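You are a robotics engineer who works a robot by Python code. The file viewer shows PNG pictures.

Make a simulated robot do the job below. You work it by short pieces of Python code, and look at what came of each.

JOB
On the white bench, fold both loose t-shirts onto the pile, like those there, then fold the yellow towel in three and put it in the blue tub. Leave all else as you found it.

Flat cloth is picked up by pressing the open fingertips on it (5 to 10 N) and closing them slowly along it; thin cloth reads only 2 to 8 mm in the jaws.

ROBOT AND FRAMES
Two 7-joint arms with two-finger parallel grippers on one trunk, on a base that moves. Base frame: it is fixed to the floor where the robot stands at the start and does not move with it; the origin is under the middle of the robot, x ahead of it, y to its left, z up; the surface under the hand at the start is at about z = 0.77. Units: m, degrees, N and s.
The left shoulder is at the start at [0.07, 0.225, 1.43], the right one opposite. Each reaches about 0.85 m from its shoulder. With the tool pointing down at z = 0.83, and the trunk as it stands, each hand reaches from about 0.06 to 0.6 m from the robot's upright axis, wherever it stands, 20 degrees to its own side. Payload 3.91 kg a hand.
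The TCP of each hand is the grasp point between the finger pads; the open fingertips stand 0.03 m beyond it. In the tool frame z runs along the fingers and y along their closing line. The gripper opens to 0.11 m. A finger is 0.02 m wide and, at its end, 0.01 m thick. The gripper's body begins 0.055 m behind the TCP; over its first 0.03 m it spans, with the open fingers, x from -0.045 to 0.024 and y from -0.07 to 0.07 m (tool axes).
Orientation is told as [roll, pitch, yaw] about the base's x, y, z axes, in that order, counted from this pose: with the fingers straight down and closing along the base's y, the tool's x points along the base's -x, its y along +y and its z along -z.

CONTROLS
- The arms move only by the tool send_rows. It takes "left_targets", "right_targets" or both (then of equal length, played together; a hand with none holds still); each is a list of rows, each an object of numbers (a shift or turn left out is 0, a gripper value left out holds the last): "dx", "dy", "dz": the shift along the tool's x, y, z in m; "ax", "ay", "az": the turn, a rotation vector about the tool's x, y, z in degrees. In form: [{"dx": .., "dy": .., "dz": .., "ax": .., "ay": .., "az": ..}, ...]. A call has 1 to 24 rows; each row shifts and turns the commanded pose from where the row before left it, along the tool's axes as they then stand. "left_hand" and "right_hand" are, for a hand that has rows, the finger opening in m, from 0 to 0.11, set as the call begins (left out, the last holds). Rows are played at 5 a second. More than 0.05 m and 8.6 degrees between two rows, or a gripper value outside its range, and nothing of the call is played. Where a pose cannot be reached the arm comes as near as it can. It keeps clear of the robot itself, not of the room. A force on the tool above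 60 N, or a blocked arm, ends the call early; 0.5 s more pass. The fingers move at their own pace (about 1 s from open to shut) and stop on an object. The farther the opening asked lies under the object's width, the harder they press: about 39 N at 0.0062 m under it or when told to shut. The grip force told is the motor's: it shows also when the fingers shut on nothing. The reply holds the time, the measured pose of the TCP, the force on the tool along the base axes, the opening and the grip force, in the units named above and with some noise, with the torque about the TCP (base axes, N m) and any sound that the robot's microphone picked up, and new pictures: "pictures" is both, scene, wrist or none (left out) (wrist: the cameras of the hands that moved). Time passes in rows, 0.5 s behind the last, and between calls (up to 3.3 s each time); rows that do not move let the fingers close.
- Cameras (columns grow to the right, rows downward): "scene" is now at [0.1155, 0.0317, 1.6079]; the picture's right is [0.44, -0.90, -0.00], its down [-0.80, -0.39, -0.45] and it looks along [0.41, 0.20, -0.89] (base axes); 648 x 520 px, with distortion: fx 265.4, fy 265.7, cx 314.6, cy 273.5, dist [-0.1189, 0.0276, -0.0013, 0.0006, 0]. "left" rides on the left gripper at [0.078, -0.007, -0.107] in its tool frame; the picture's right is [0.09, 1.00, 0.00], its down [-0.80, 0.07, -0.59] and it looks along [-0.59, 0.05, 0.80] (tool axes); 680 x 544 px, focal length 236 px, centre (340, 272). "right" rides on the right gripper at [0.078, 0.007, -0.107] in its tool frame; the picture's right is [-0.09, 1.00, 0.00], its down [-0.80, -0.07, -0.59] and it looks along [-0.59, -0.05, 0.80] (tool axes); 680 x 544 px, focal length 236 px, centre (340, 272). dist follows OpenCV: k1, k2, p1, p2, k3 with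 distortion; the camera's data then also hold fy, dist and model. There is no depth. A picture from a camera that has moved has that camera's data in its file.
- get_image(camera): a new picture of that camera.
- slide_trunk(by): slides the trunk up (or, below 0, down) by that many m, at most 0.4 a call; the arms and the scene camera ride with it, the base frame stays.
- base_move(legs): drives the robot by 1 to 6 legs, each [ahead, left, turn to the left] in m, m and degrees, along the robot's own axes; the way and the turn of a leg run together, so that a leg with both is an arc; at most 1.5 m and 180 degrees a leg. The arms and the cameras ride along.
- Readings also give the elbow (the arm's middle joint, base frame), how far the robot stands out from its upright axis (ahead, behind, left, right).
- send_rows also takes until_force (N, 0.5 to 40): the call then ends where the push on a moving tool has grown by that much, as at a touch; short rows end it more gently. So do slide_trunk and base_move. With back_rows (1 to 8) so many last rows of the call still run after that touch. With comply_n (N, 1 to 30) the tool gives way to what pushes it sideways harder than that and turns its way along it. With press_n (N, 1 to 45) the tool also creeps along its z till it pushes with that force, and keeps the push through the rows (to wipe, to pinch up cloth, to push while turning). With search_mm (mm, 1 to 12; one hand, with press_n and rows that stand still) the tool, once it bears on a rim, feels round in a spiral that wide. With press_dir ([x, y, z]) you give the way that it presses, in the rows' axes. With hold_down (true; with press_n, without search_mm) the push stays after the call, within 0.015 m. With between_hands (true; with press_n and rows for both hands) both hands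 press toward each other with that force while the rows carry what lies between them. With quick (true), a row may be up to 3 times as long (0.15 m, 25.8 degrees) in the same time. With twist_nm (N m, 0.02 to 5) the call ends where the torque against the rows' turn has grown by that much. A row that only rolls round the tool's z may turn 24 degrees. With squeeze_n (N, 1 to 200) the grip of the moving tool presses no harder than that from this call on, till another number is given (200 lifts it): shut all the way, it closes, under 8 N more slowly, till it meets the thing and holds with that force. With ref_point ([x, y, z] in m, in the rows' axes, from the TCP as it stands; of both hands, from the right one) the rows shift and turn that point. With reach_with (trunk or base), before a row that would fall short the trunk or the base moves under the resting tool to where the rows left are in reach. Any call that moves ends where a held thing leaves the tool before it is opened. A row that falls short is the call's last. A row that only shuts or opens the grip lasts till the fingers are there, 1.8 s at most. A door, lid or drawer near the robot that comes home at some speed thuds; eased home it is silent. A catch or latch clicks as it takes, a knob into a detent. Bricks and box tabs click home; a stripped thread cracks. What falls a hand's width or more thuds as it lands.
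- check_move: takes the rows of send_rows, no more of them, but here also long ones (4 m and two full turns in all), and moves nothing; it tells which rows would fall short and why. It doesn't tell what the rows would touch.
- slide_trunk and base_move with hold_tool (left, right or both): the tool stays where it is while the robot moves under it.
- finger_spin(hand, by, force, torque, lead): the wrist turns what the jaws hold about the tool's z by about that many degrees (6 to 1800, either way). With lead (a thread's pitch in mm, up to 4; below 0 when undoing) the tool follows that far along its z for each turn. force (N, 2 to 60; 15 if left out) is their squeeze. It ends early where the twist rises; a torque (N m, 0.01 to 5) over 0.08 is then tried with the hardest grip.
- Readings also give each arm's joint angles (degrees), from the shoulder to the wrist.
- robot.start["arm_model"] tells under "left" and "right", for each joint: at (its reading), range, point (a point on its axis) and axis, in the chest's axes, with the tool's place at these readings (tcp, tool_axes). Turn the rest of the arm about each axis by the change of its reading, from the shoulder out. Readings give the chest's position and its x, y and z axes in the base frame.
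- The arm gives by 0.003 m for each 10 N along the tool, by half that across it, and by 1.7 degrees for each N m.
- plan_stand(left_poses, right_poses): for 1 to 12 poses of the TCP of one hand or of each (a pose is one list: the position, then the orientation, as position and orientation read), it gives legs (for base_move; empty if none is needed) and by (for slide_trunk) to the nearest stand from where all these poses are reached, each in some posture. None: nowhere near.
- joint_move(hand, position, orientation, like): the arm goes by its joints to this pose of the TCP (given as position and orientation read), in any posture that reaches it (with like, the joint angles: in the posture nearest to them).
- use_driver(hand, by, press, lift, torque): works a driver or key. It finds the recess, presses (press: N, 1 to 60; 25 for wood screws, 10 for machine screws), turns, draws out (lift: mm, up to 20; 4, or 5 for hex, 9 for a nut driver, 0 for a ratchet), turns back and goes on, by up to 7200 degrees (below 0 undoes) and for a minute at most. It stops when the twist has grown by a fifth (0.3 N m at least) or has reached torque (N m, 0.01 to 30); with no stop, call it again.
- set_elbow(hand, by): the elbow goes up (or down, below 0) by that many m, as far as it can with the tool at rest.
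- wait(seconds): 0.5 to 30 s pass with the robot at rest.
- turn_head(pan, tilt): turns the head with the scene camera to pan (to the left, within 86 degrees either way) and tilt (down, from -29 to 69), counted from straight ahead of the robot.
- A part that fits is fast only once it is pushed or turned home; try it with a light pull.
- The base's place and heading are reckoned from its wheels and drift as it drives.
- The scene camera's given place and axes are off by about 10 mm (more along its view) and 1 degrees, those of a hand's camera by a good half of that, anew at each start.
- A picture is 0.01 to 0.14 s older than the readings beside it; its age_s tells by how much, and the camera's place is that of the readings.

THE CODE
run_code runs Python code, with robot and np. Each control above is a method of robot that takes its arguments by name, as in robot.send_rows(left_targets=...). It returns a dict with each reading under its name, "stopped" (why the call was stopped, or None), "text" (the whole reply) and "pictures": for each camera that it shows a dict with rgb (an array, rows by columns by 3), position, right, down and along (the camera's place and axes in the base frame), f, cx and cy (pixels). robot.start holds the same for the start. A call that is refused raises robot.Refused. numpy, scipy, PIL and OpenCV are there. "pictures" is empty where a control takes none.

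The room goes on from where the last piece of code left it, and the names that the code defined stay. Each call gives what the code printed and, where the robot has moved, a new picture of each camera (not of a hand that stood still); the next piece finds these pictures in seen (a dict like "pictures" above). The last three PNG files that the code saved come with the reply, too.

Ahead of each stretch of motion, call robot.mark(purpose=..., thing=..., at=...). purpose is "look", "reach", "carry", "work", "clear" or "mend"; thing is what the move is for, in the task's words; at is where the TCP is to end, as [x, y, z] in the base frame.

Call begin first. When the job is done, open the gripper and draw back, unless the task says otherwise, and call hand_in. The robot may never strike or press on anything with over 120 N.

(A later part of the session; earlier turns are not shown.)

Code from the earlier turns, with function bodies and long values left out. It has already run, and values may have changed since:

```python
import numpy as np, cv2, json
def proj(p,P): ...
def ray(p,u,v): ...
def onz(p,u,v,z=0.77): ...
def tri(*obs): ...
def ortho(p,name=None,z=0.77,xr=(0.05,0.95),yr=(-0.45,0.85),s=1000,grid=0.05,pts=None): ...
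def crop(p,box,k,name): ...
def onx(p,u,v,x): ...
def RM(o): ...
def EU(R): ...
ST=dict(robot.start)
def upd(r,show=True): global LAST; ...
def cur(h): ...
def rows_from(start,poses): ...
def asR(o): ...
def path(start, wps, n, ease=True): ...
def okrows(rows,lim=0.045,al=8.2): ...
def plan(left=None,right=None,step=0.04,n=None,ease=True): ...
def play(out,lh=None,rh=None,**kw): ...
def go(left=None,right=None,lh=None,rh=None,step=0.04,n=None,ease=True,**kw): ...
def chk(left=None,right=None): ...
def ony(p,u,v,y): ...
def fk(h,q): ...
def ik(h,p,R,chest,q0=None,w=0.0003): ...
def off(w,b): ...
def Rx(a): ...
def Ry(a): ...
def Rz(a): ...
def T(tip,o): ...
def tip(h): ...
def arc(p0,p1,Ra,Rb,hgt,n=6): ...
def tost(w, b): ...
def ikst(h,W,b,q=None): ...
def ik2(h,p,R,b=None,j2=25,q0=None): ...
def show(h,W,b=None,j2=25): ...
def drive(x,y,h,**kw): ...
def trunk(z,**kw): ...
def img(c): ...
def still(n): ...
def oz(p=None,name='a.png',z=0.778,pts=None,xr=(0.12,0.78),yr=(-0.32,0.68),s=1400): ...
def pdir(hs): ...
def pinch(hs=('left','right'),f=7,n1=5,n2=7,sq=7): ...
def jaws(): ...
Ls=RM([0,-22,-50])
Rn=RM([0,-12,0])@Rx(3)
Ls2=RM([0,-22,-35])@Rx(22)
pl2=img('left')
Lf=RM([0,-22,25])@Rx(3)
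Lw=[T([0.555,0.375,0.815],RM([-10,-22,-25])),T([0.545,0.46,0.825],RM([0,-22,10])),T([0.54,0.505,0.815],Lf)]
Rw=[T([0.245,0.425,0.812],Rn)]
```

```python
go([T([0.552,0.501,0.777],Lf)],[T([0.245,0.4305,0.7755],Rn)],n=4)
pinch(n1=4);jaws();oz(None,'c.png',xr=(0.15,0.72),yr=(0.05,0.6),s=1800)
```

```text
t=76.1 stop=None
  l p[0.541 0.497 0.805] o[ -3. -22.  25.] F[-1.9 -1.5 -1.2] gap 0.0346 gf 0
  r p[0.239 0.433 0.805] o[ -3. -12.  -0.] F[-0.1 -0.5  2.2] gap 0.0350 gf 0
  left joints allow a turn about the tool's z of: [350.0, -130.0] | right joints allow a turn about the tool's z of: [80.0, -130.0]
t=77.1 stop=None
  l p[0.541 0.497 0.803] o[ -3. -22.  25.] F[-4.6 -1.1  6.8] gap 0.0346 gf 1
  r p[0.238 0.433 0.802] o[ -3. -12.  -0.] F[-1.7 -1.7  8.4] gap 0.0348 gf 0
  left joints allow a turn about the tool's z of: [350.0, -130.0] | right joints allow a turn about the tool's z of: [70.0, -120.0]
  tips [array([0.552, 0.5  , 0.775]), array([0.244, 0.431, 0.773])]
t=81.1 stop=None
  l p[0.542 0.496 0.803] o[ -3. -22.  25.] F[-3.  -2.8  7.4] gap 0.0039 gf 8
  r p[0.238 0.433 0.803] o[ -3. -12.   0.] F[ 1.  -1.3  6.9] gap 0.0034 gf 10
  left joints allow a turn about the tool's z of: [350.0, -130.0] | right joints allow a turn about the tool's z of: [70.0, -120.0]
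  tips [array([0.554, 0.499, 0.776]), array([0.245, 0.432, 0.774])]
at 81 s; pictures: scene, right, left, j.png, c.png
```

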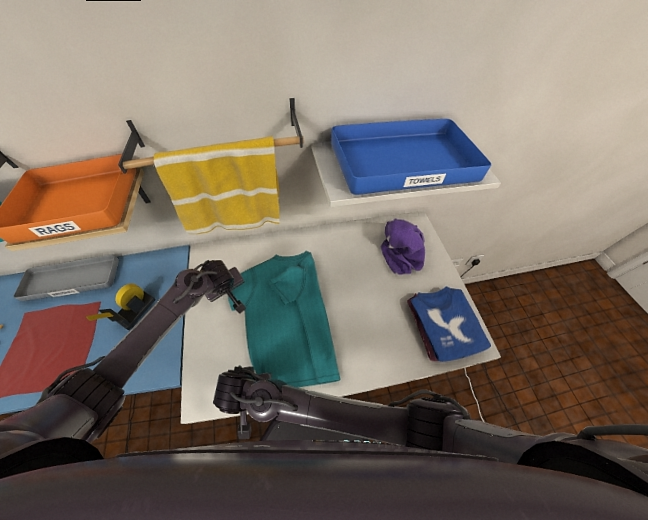

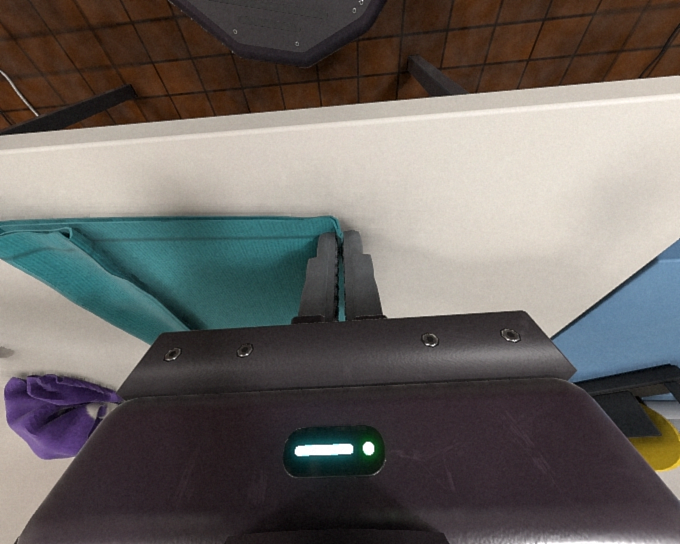

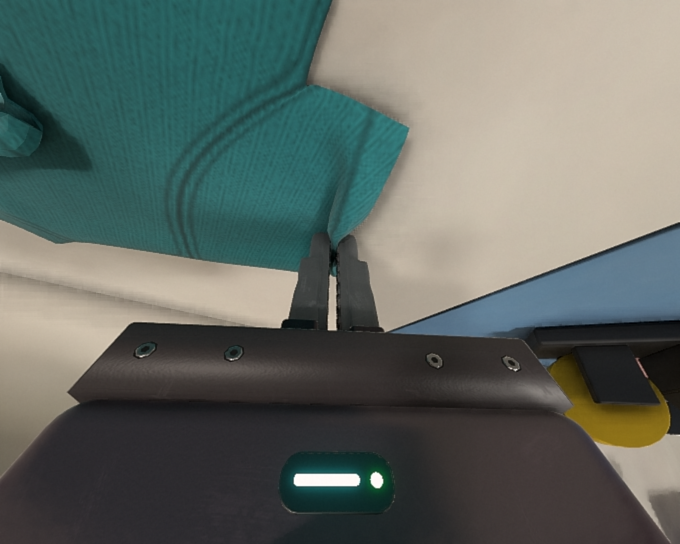

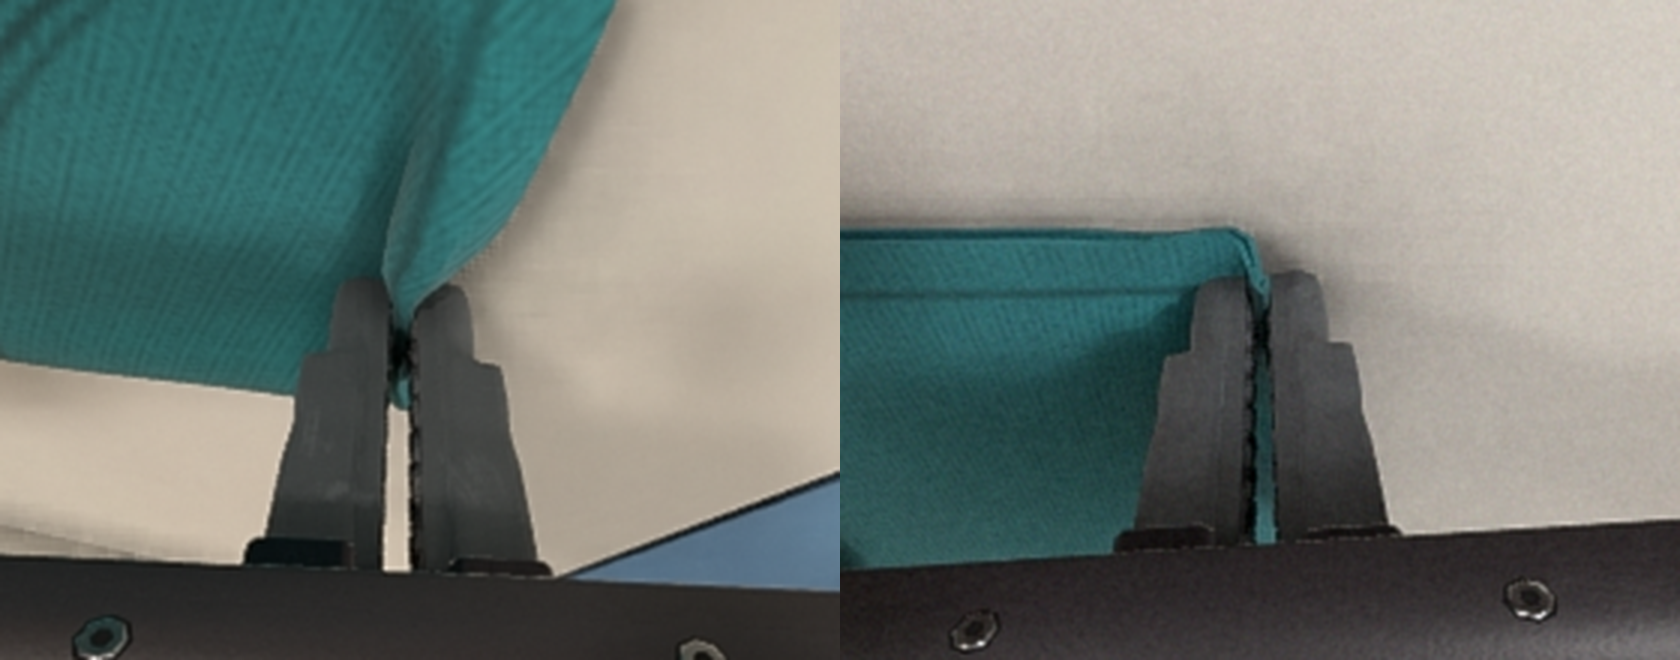

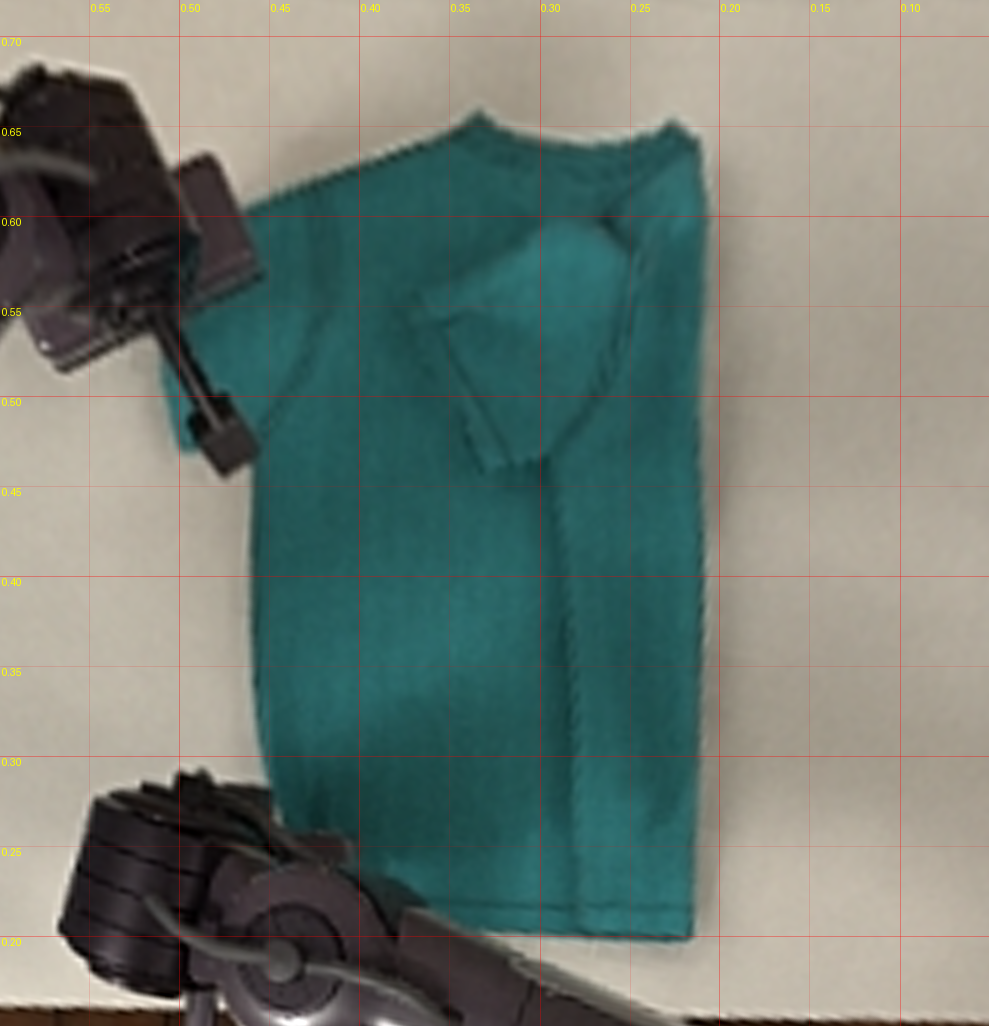

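```python
robot.mark(purpose='work',thing='teal t-shirt',at=[0.535,0.255,0.84])
Re=Rx(42)@RM([0,-15,0]);Le=Rx(28)@RM([0,-30,-15])
Rw=arc(tip('right'),[0.245,0.338,0.798],Rn,Re,0.036,8)
Lw=arc(tip('left'),[0.548,0.267,0.815],Lf,Le,0.095,8)
r=chk(Lw,Rw)
print([ (p-0.19*R[:,2]).round(3) for p,R in Lw])
if 'every row' in r['text']:
    go(Lw,Rw,lh=0.0,rh=0.0,step=0.025,squeeze_n=25)
    jaws();oz(None,'c.png',xr=(0.15,0.72),yr=(0.05,0.6),s=1800)
```

```text
every row is in reach
[array([0.472, 0.459, 1.016]), array([0.469, 0.428, 1.049]), array([0.466, 0.384, 1.073]), array([0.462, 0.335, 1.085]), array([0.457, 0.285, 1.083]), array([0.452, 0.244, 1.065]), array([0.447, 0.215, 1.035]), array([0.442, 0.203, 0.997])]
t=85.7 stop=None
  l p[0.534 0.26  0.836] o[ 29. -19. -27.] F[-1.4 -2.8  0.5] gap 0.0034 gf 21
  r p[0.237 0.317 0.816] o[ 43. -11. -10.] F[-1.3 -0.5 -0.1] gap 0.0029 gf 22
  left joints allow a turn about the tool's z of: [220.0, -140.0] | right joints allow a turn about the tool's z of: [110.0, -310.0]
at 86 s; pictures: scene, right, left, j.png, c.png
```

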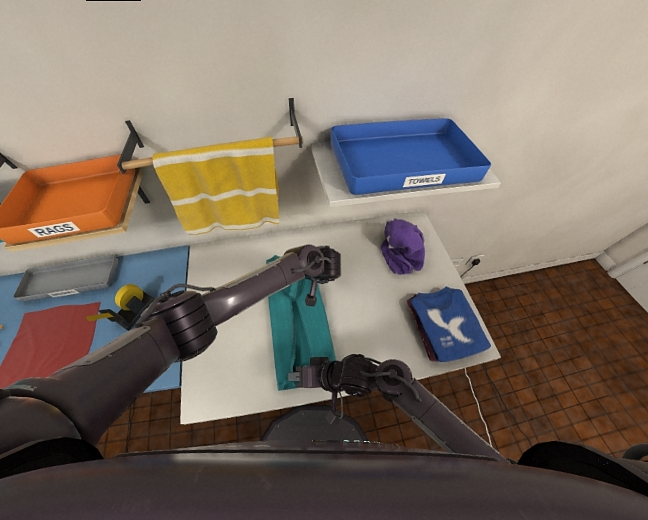

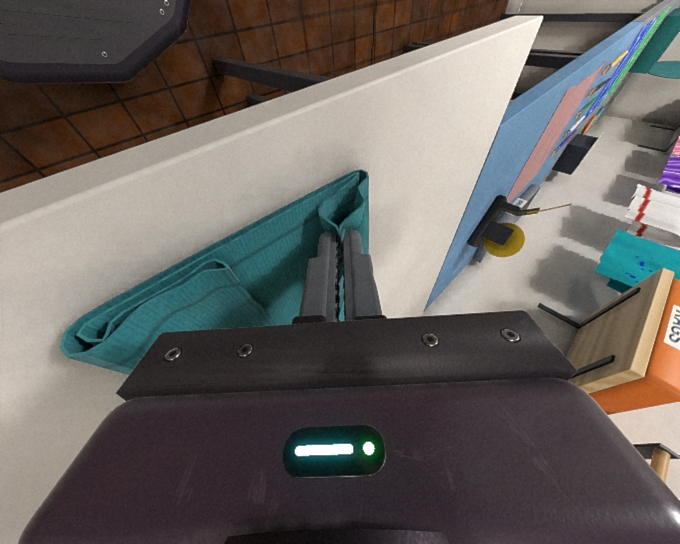

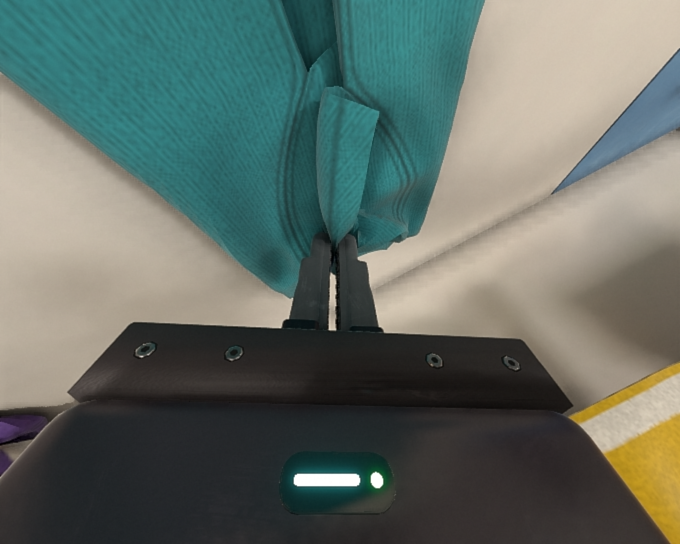

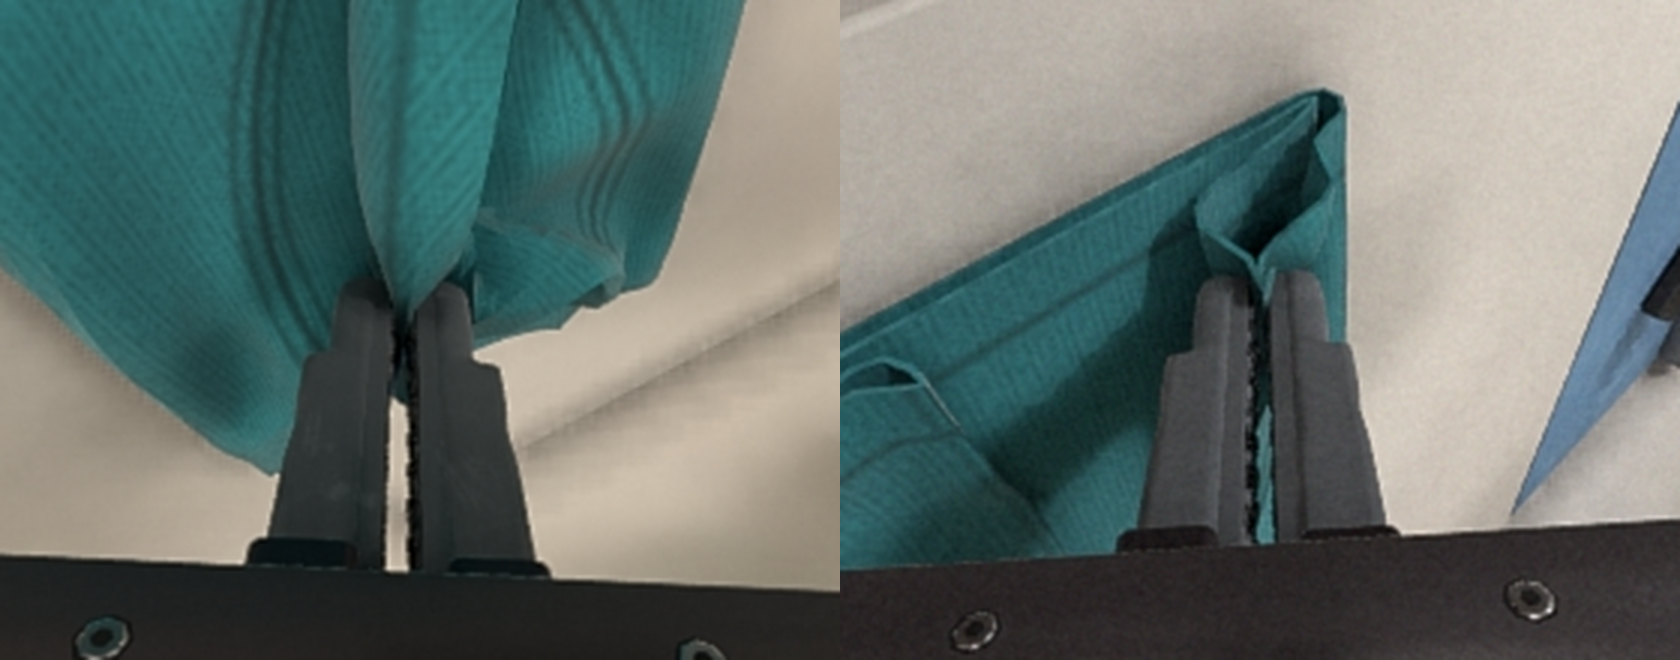

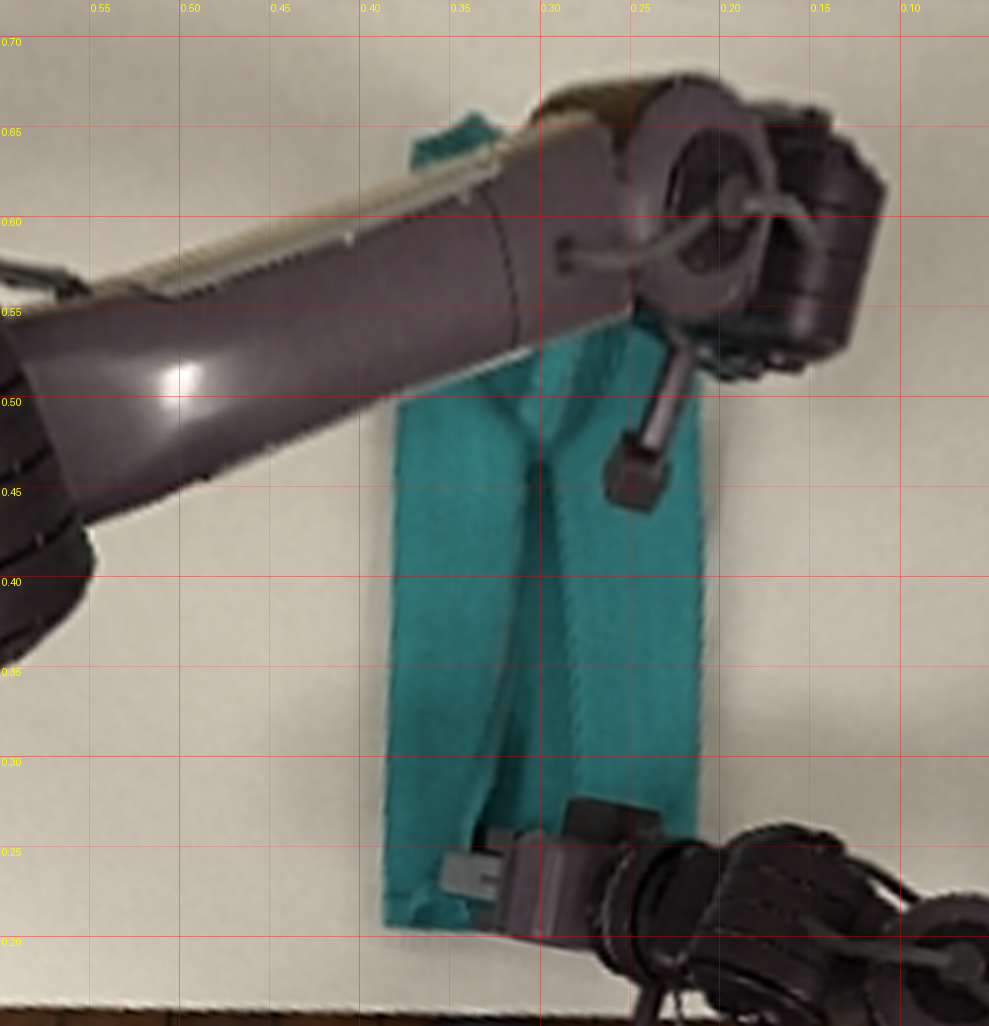

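```python
robot.mark(purpose='clear',thing='teal t-shirt',at=[0.28,0.45,0.92])
go([T([0.546,0.252,0.81],Le)],[T([0.245,0.325,0.797],Re)],lh=0.025,rh=0.025,n=4)
Rw=[T([0.245,0.29,0.806],Re),T([0.25,0.20,0.87],RM([10,-12,0]))]
Lw=[T([0.538,0.225,0.815],Rx(18)@RM([0,-32,-15])),T([0.47,0.27,0.875],RM([0,-25,-15])),T([0.33,0.44,0.89],RM([0,-15,-10]))]
r=chk(Lw,Rw+Rw[-1:])
go(Lw,Rw,lh=0.035,rh=0.035)
oz(None,'c.png',xr=(0.15,0.72),yr=(0.05,0.6),s=1800)
```

```text
t=86.9 stop=None
  l p[0.532 0.242 0.836] o[ 29. -20. -27.] F[-1.  -2.  -0.6] gap 0.0254 gf 0
  r p[0.237 0.306 0.819] o[ 43. -11. -10.] F[-1.2  0.7 -1.3] gap 0.0248 gf 0
  left joints allow a turn about the tool's z of: [150.0, -120.0] | right joints allow a turn about the tool's z of: [120.0, -310.0]
every row is in reach
t=91.0 stop=None
  l p[0.323 0.443 0.918] o[ -0. -15. -10.] F[-1.7 -2.1  0.2] gap 0.0354 gf 0
  r p[0.244 0.195 0.899] o[ 10. -12.   0.] F[ 0.  -1.   0.5] gap 0.0348 gf 0
  left joints allow a turn about the tool's z of: [310.0, -230.0] | right joints allow a turn about the tool's z of: [210.0, -330.0]
at 91 s; pictures: scene, right, left, c.png
```

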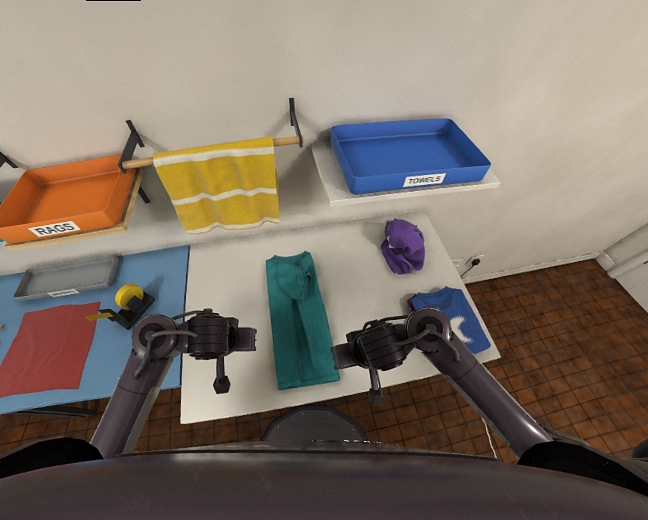

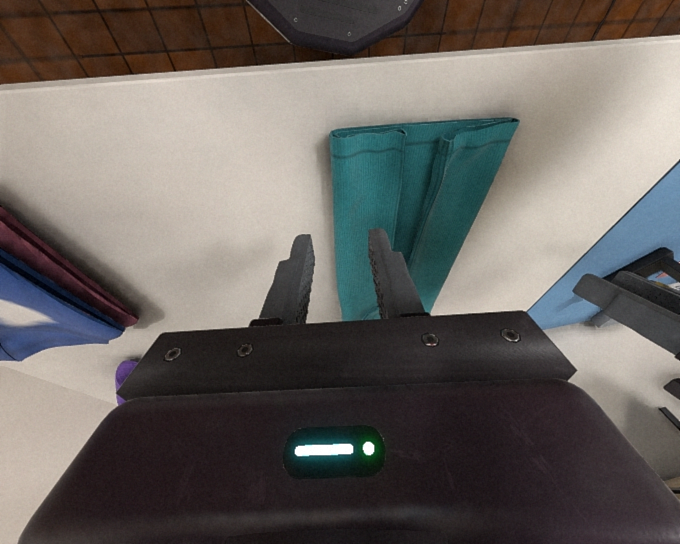

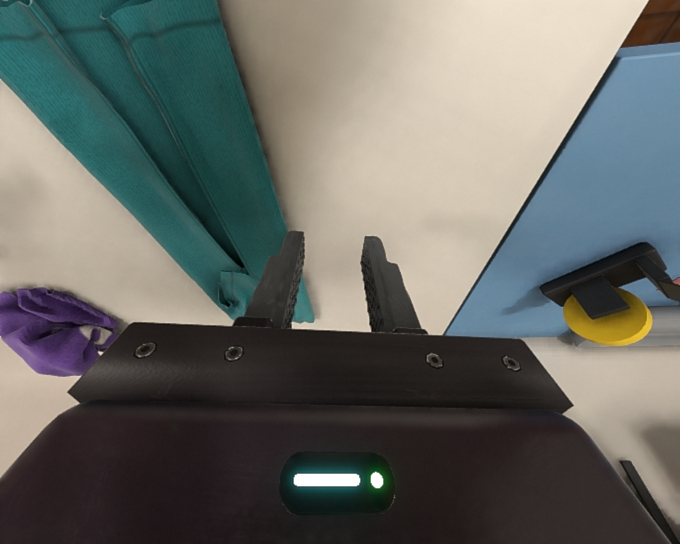

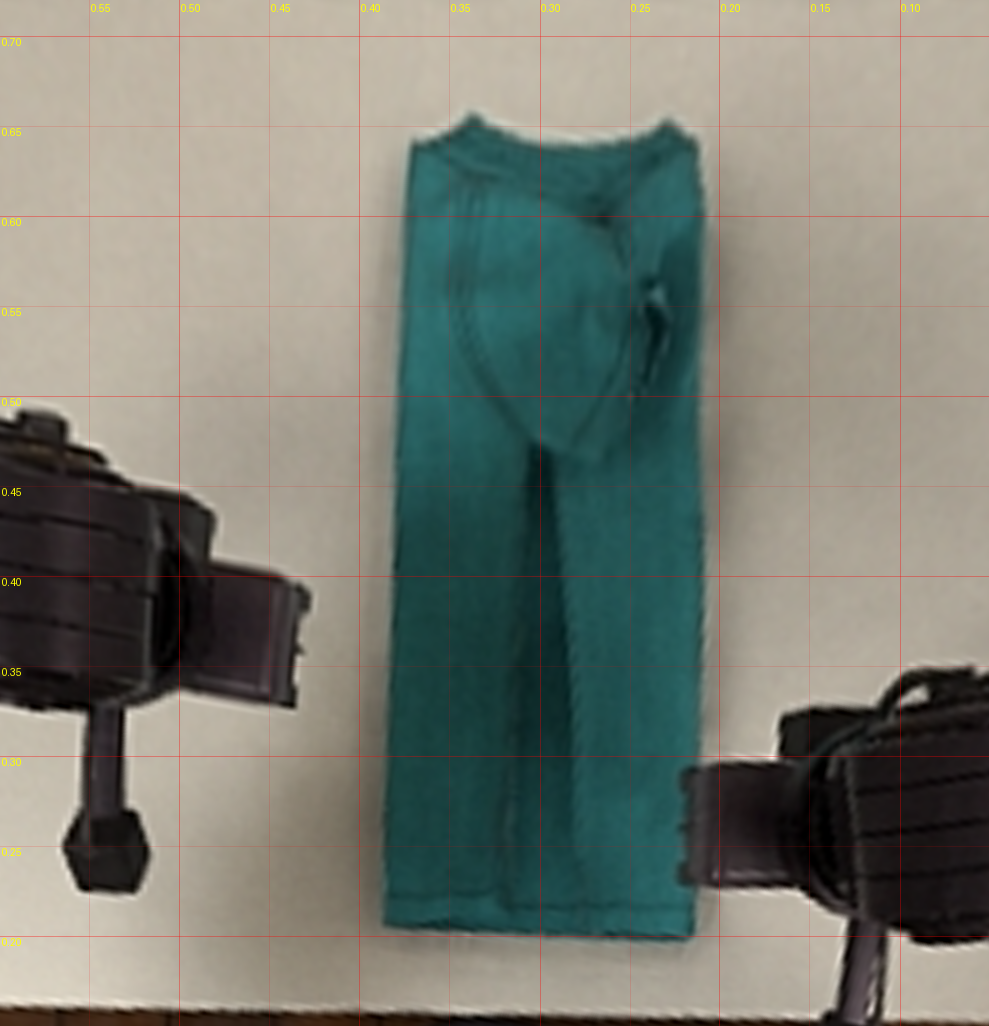

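```python
pr=seen['right']
print([onz(pr,u,v,0.781) for u,v in[(331,131),(405,128),(441,138),(519,120),(370,127),(490,119)]])
HL=RM([0,-20,-90])@Rx(-3);HR=RM([0,-20,90])@Rx(3)
print(HL[:,1],HR[:,1])
Lw=[T([0.228,0.355,0.81],HL),T([0.228,0.355,0.776],HL),T([0.23,0.355,0.97],HL),T([0.38,0.35,0.93],HL),T([0.52,0.345,0.82],Ry(12)@HL)]
Rw=[T([0.225,0.24,0.81],HR),T([0.225,0.24,0.776],HR),T([0.23,0.24,0.97],HR),T([0.38,0.235,0.93],HR),T([0.52,0.23,0.82],Ry(12)@HR)]
r=chk(Lw,Rw)
```

```text
[array([0.209, 0.211, 0.781]), array([0.214, 0.273, 0.781]), array([0.225, 0.307, 0.781]), array([0.218, 0.378, 0.781]), array([0.21 , 0.243, 0.781]), array([0.215, 0.349, 0.781])]
[0.999 0.018 0.049] [-0.999  0.018 -0.049]
right hand would fall short: row 5 (row 5: joint 3 at its end (1 is at the shoulder); short by 0.01 m and 1.0 degrees; another posture of the arm reaches the last pose; with reach_with the robot looks for a place from which the rows are in reach)
at 91 s; pictures: scene
```

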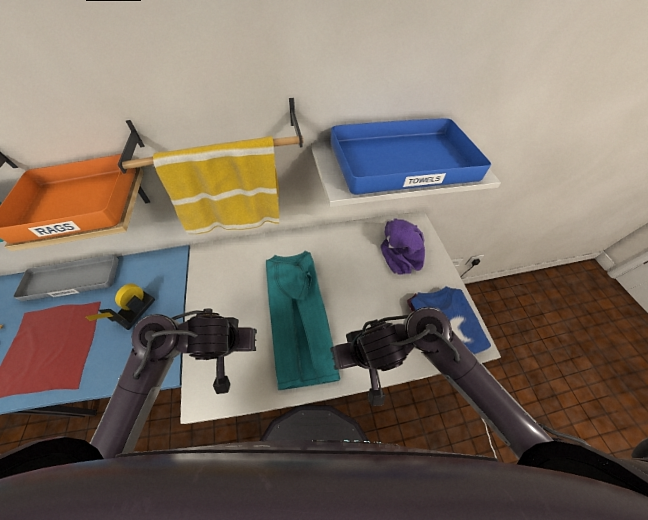

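```python
robot.mark(purpose='reach',thing='teal t-shirt',at=[0.227,0.30,0.80])
HL=RM([0,-16,-90])@Rx(-5);HR=RM([0,-16,90])@Rx(5)
Lw=[T([0.231,0.35,0.815],HL),T([0.231,0.35,0.779],HL),T([0.18,0.36,0.96],HL),T([0.35,0.36,0.92],HL),T([0.46,0.355,0.82],HL)]
Rw=[T([0.227,0.24,0.815],HR),T([0.227,0.24,0.779],HR),T([0.176,0.25,0.96],HR),T([0.346,0.25,0.92],HR),T([0.456,0.245,0.82],HR)]
r=chk(Lw,Rw)
go(Lw[:1],Rw[:1],lh=0.04,rh=0.04)
print(ST['left_joint angles'],ST['right_joint angles'])
oz(img('left'),'a.png',z=0.781,xr=(0.15,0.45),yr=(0.1,0.5),s=2500);oz(img('right'),'b.png',z=0.781,xr=(0.15,0.45),yr=(0.1,0.5),s=2500)
```

```text
every row is in reach
t=94.3 stop=None
  l p[0.228 0.358 0.844] o[  5. -16. -90.] F[-3.1 -0.7 -0.9] gap 0.0404 gf 0
  r p[0.225 0.233 0.844] o[ -5. -16.  90.] F[ 0.3 -0.9  0. ] gap 0.0398 gf 0
  left joints allow a turn about the tool's z of: [250.0, -210.0] | right joints allow a turn about the tool's z of: [250.0, -240.0]
[-0.3, 43.7, -54.1, 115.2, -37.8, -52.7, 23.7] [12.6, 36.6, -58.0, 107.1, -56.3, -46.9, 17.6]
at 94 s; pictures: scene, right, left, a.png, b.png
```

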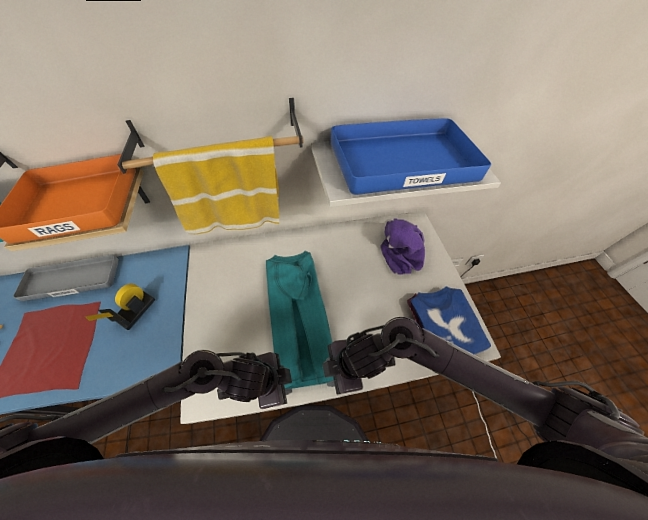

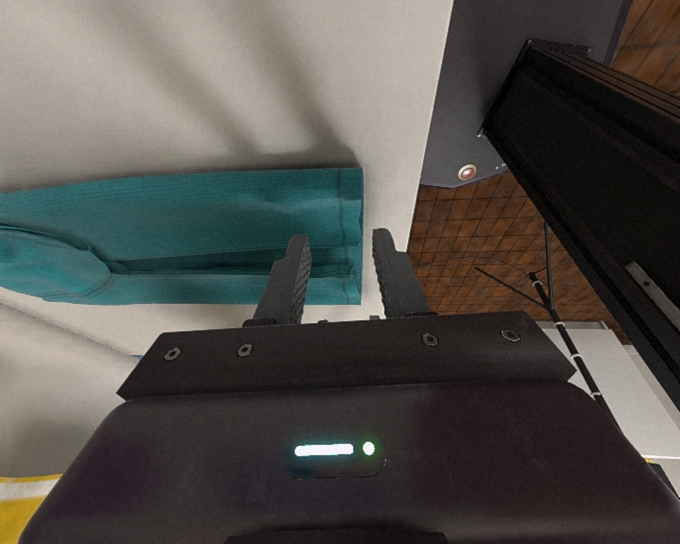

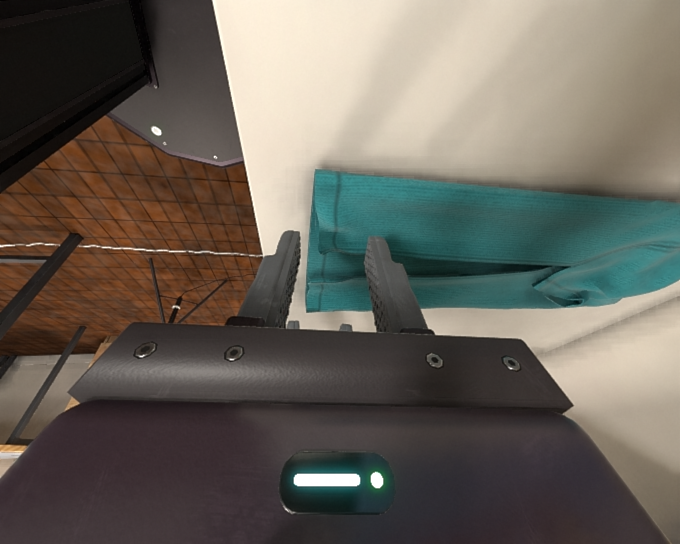

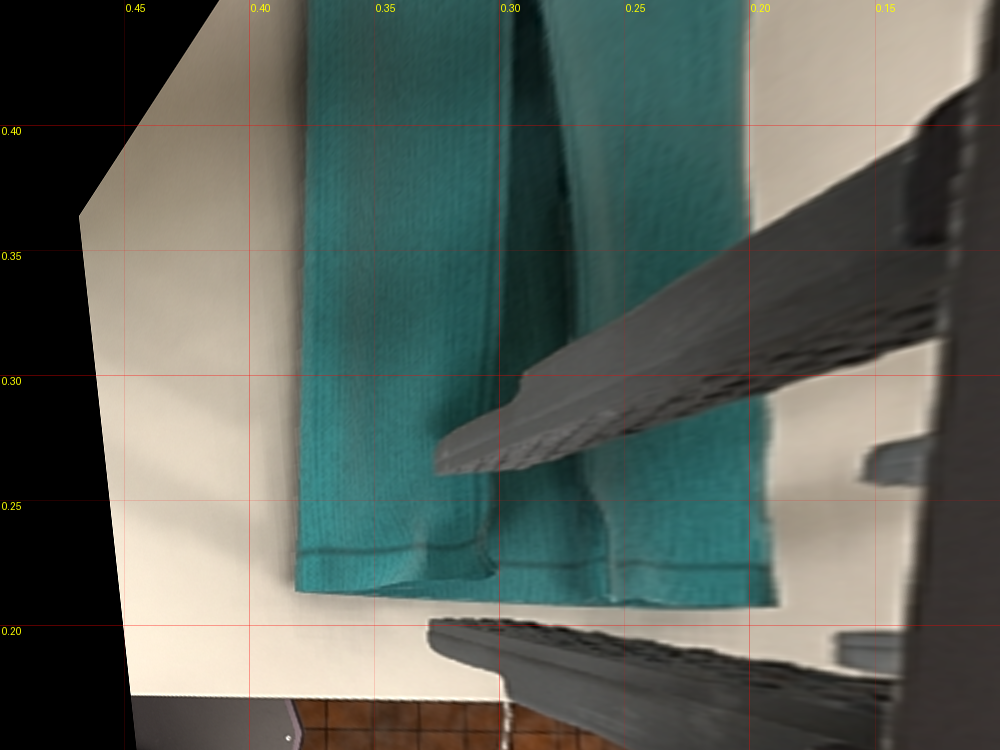

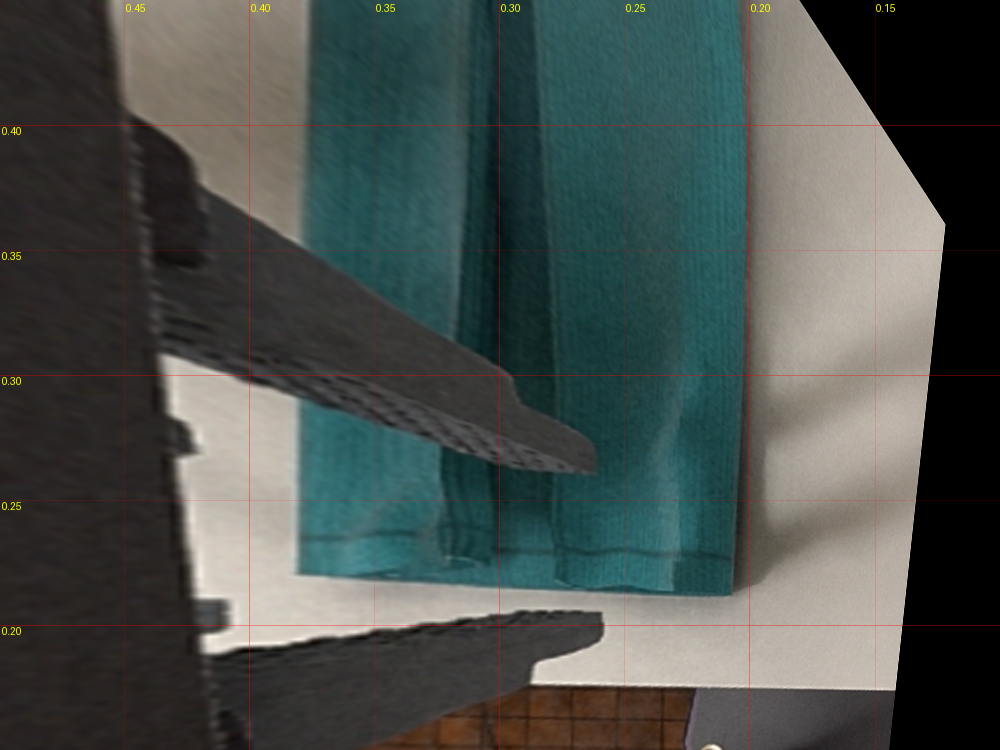

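```python
go([T([0.226,0.347,0.778],HL)],[T([0.226,0.239,0.778],HR)],n=4)
pinch(n1=4);jaws()
```

```text
t=95.6 stop=None
  l p[0.223 0.355 0.807] o[  5. -16. -90.] F[-1.8 -1.5 -0.7] gap 0.0404 gf 0
  r p[0.223 0.23  0.807] o[ -5. -16.  90.] F[0.2 0.5 1.3] gap 0.0398 gf 0
  left joints allow a turn about the tool's z of: [250.0, -190.0] | right joints allow a turn about the tool's z of: [220.0, -230.0]
t=96.7 stop=None
  l p[0.224 0.355 0.804] o[  5. -16. -90.] F[-1.3  0.7  9. ] gap 0.0402 gf 0
  r p[0.223 0.23  0.804] o[ -5. -16.  90.] F[ 0.1 -0.5  5.2] gap 0.0396 gf 0
  left joints allow a turn about the tool's z of: [250.0, -180.0] | right joints allow a turn about the tool's z of: [210.0, -230.0]
  tips [array([0.227, 0.347, 0.775]), array([0.226, 0.239, 0.775])]
t=101.9 stop=None
  l p[0.224 0.354 0.805] o[  5. -16. -90.] F[-2.4 -1.4  8.1] gap 0.0042 gf 9
  r p[0.224 0.231 0.805] o[ -6. -16.  90.] F[0.8 0.3 6. ] gap 0.0060 gf 6
  left joints allow a turn about the tool's z of: [250.0, -180.0] | right joints allow a turn about the tool's z of: [210.0, -230.0]
  tips [array([0.227, 0.346, 0.776]), array([0.227, 0.239, 0.776])]
at 102 s; pictures: scene, right, left, j.png
```

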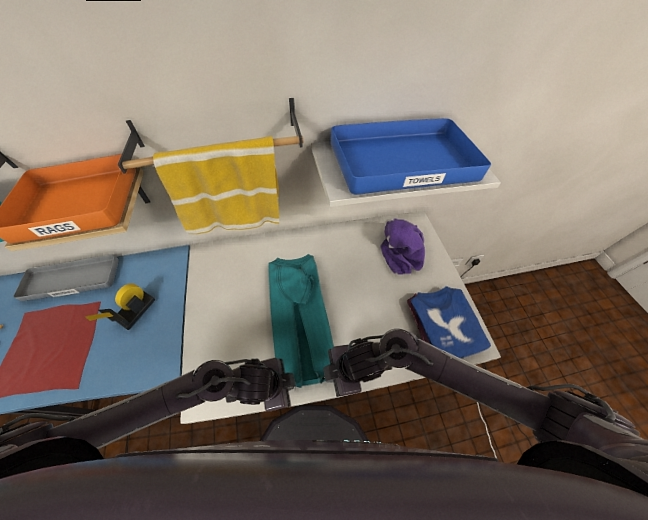

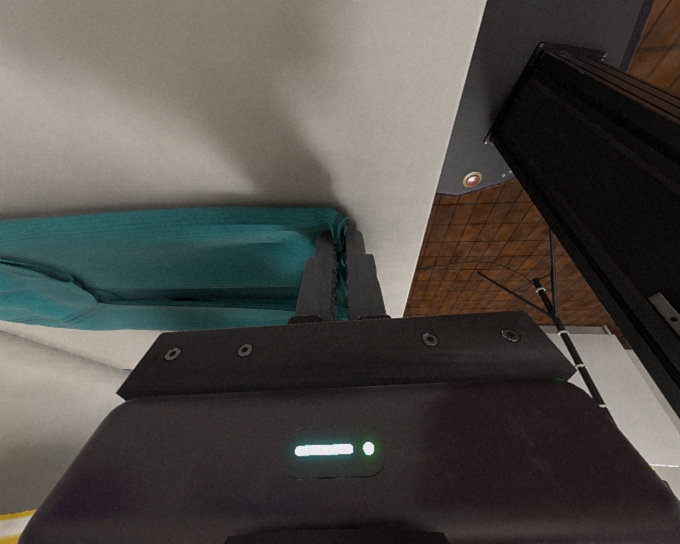

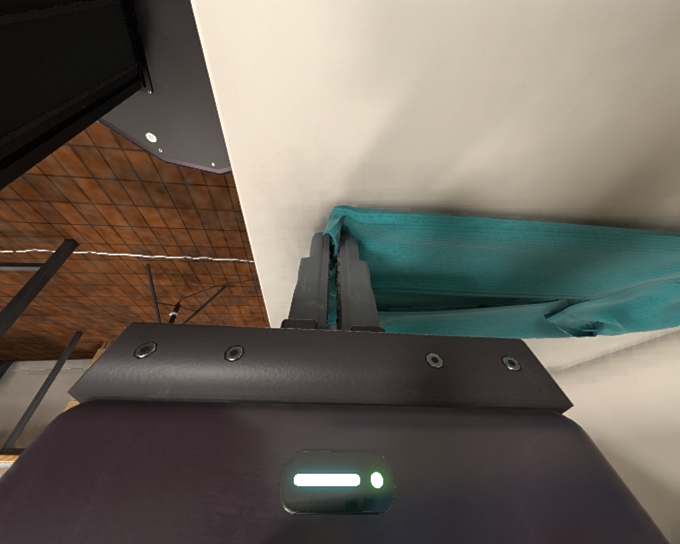

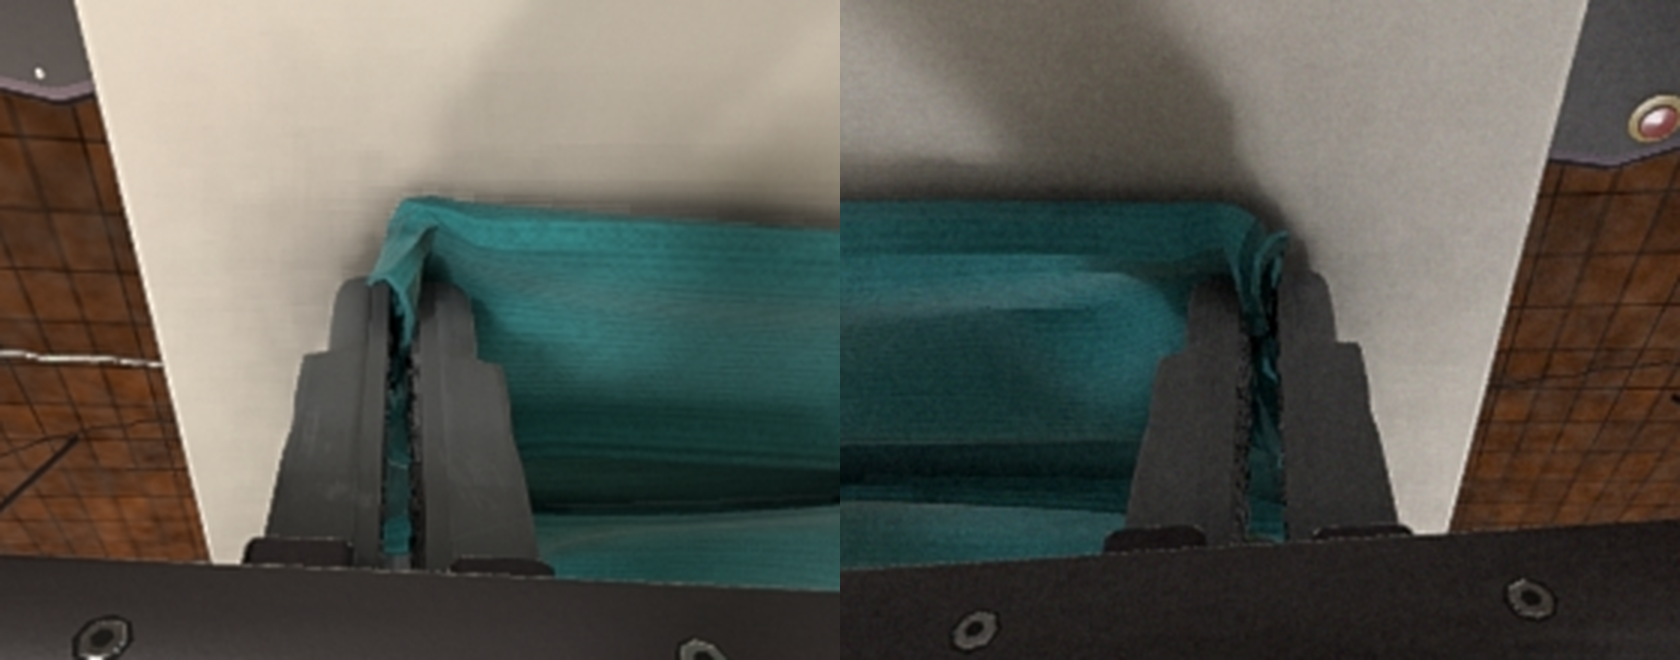

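```python
robot.mark(purpose='work',thing='teal t-shirt',at=[0.46,0.30,0.84])
HL0=RM([0,-16,-90]);HR0=RM([0,-16,90])
def two(c,half,Rl,Rr,yaw=0):
    d=Rz(yaw)@np.array([0,half,0]);c=np.array(c,float);return T(c+d,Rz(yaw)@Rl),T(c-d,Rz(yaw)@Rr)
W=[two([0.185,0.295,0.83],0.054,HL,HR),two([0.17,0.298,0.90],0.054,HL,HR),two([0.20,0.30,0.955],0.054,HL0,HR0),two([0.27,0.30,0.965],0.054,HL0,HR0)]
Lw,Rw=[w[0] for w in W],[w[1] for w in W]
r=chk(Lw,Rw)
if 'every row' in r['text']:
    go(Lw,Rw,lh=0.0,rh=0.0,step=0.03,squeeze_n=25)
    oz(None,'c.png',xr=(0.15,0.72),yr=(0.05,0.6),s=1800)
```

```text
every row is in reach
t=105.1 stop=None
  l p[0.271 0.363 0.991] o[ -0. -16. -90.] F[-2.9 -2.6 -0.5] gap 0.0035 gf 21
  r p[0.27  0.238 0.99 ] o[  0. -16.  90.] F[-0.9 -0.2 -0.5] gap 0.0039 gf 24
  left joints allow a turn about the tool's z of: [250.0, -90.0] | right joints allow a turn about the tool's z of: [110.0, -240.0]
at 105 s; pictures: scene, right, left, c.png
```

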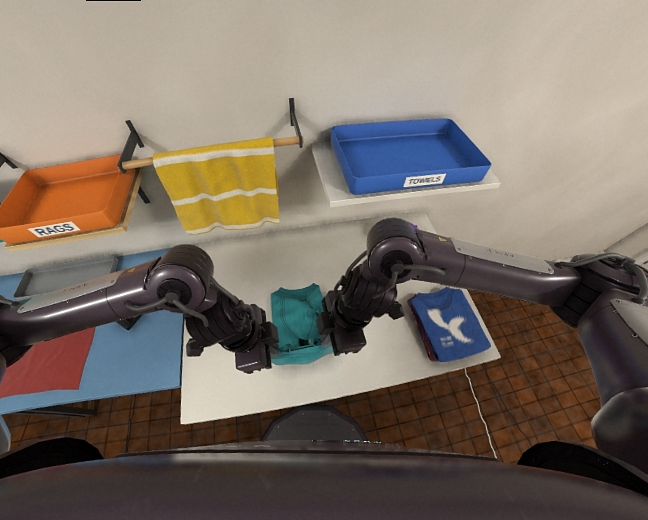

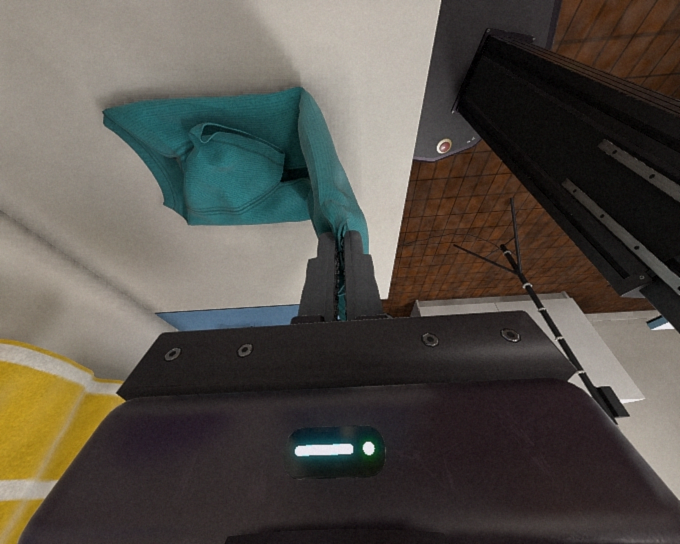

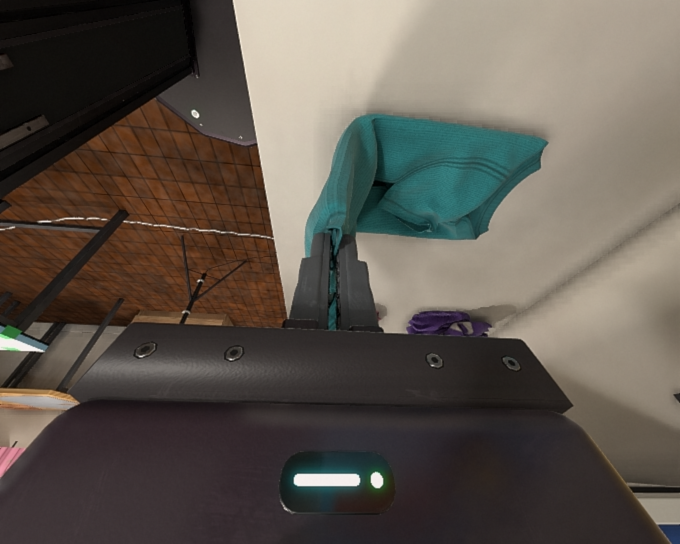

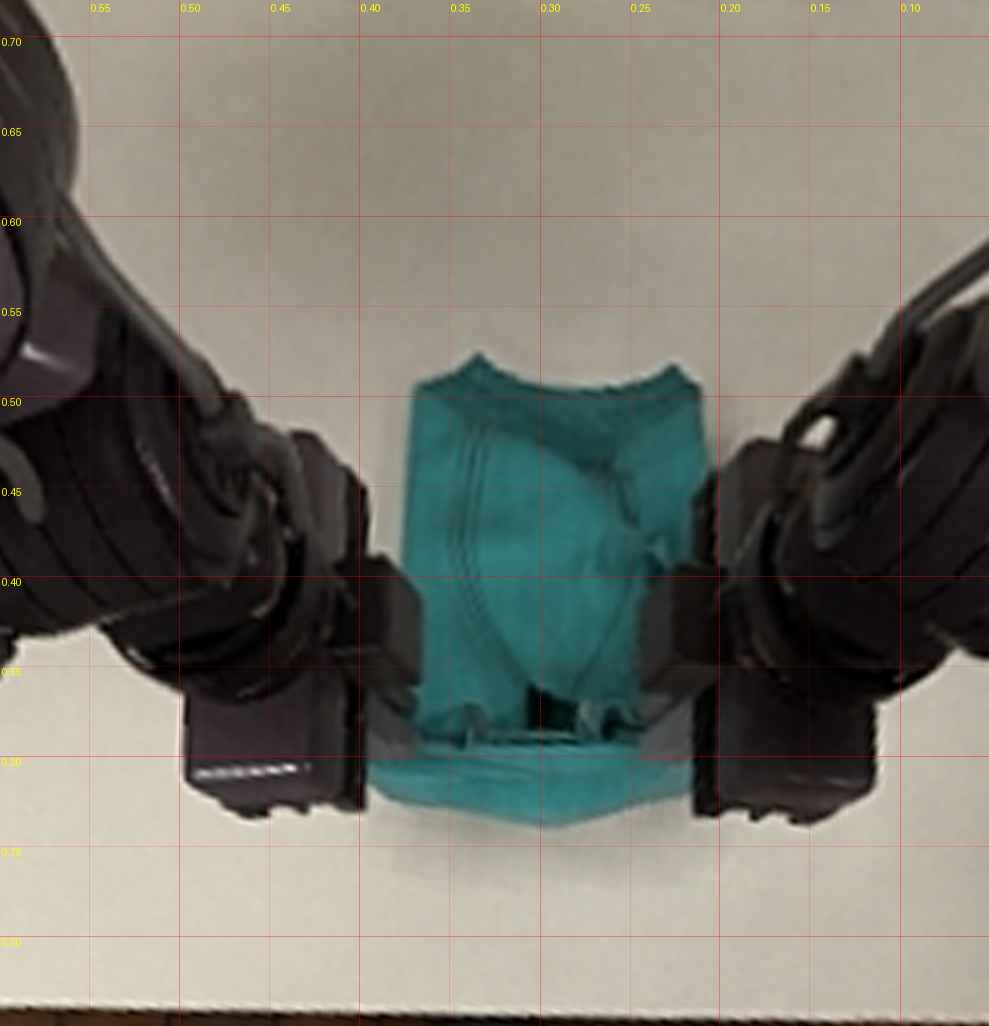

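```python
print(tri((seen['left'],548,141),(seen['right'],164,204)),tri((seen['left'],490,230),(seen['right'],103,122)))
W=[two([0.35,0.295,0.945],0.054,HL0,HR0),two([0.425,0.29,0.89],0.054,HL0,HR0),two([0.468,0.286,0.815],0.054,Ry(10)@HL0,Ry(10)@HR0)]
Lw,Rw=[w[0] for w in W],[w[1] for w in W]
print([ (p-0.19*R[:,2]).round(3) for p,R in Rw])
r=chk(Lw,Rw)
if 'every row' in r['text']:
    go(Lw,Rw,step=0.03)
    oz(None,'c.png',xr=(0.15,0.72),yr=(0.05,0.6),s=1800);jaws()
```

```text
(array([0.553, 0.346, 0.736]), [0.0092, 0.0092]) (array([0.529, 0.219, 0.768]), [0.0014, 0.0014])
[array([0.35 , 0.18 , 1.156]), array([0.425, 0.175, 1.101]), array([0.505, 0.171, 1.023])]
every row is in reach
t=108.2 stop=stopped in row 12 (right hand): the arm was blocked (forearm on something outside); the commanded pose is now the measured one
  l p[0.459 0.35  0.872] o[ -7. -16. -88.] F[-1.  -2.7 -0.4] gap 0.0035 gf 21
  r p[0.458 0.225 0.873] o[  7. -16.  88.] F[ 1.2  0.1 -0.1] gap 0.0038 gf 24
  left joints allow a turn about the tool's z of: [250.0, -140.0] | right joints allow a turn about the tool's z of: [200.0, -240.0] | the right forearm leant on something, up to 44 N | stops so far: 1 | stopped in row 12 (right hand): the arm was blocked (forearm on something outside); the commanded pose is now the measured one
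at 109 s; pictures: scene, right, left, c.png, j.png
```

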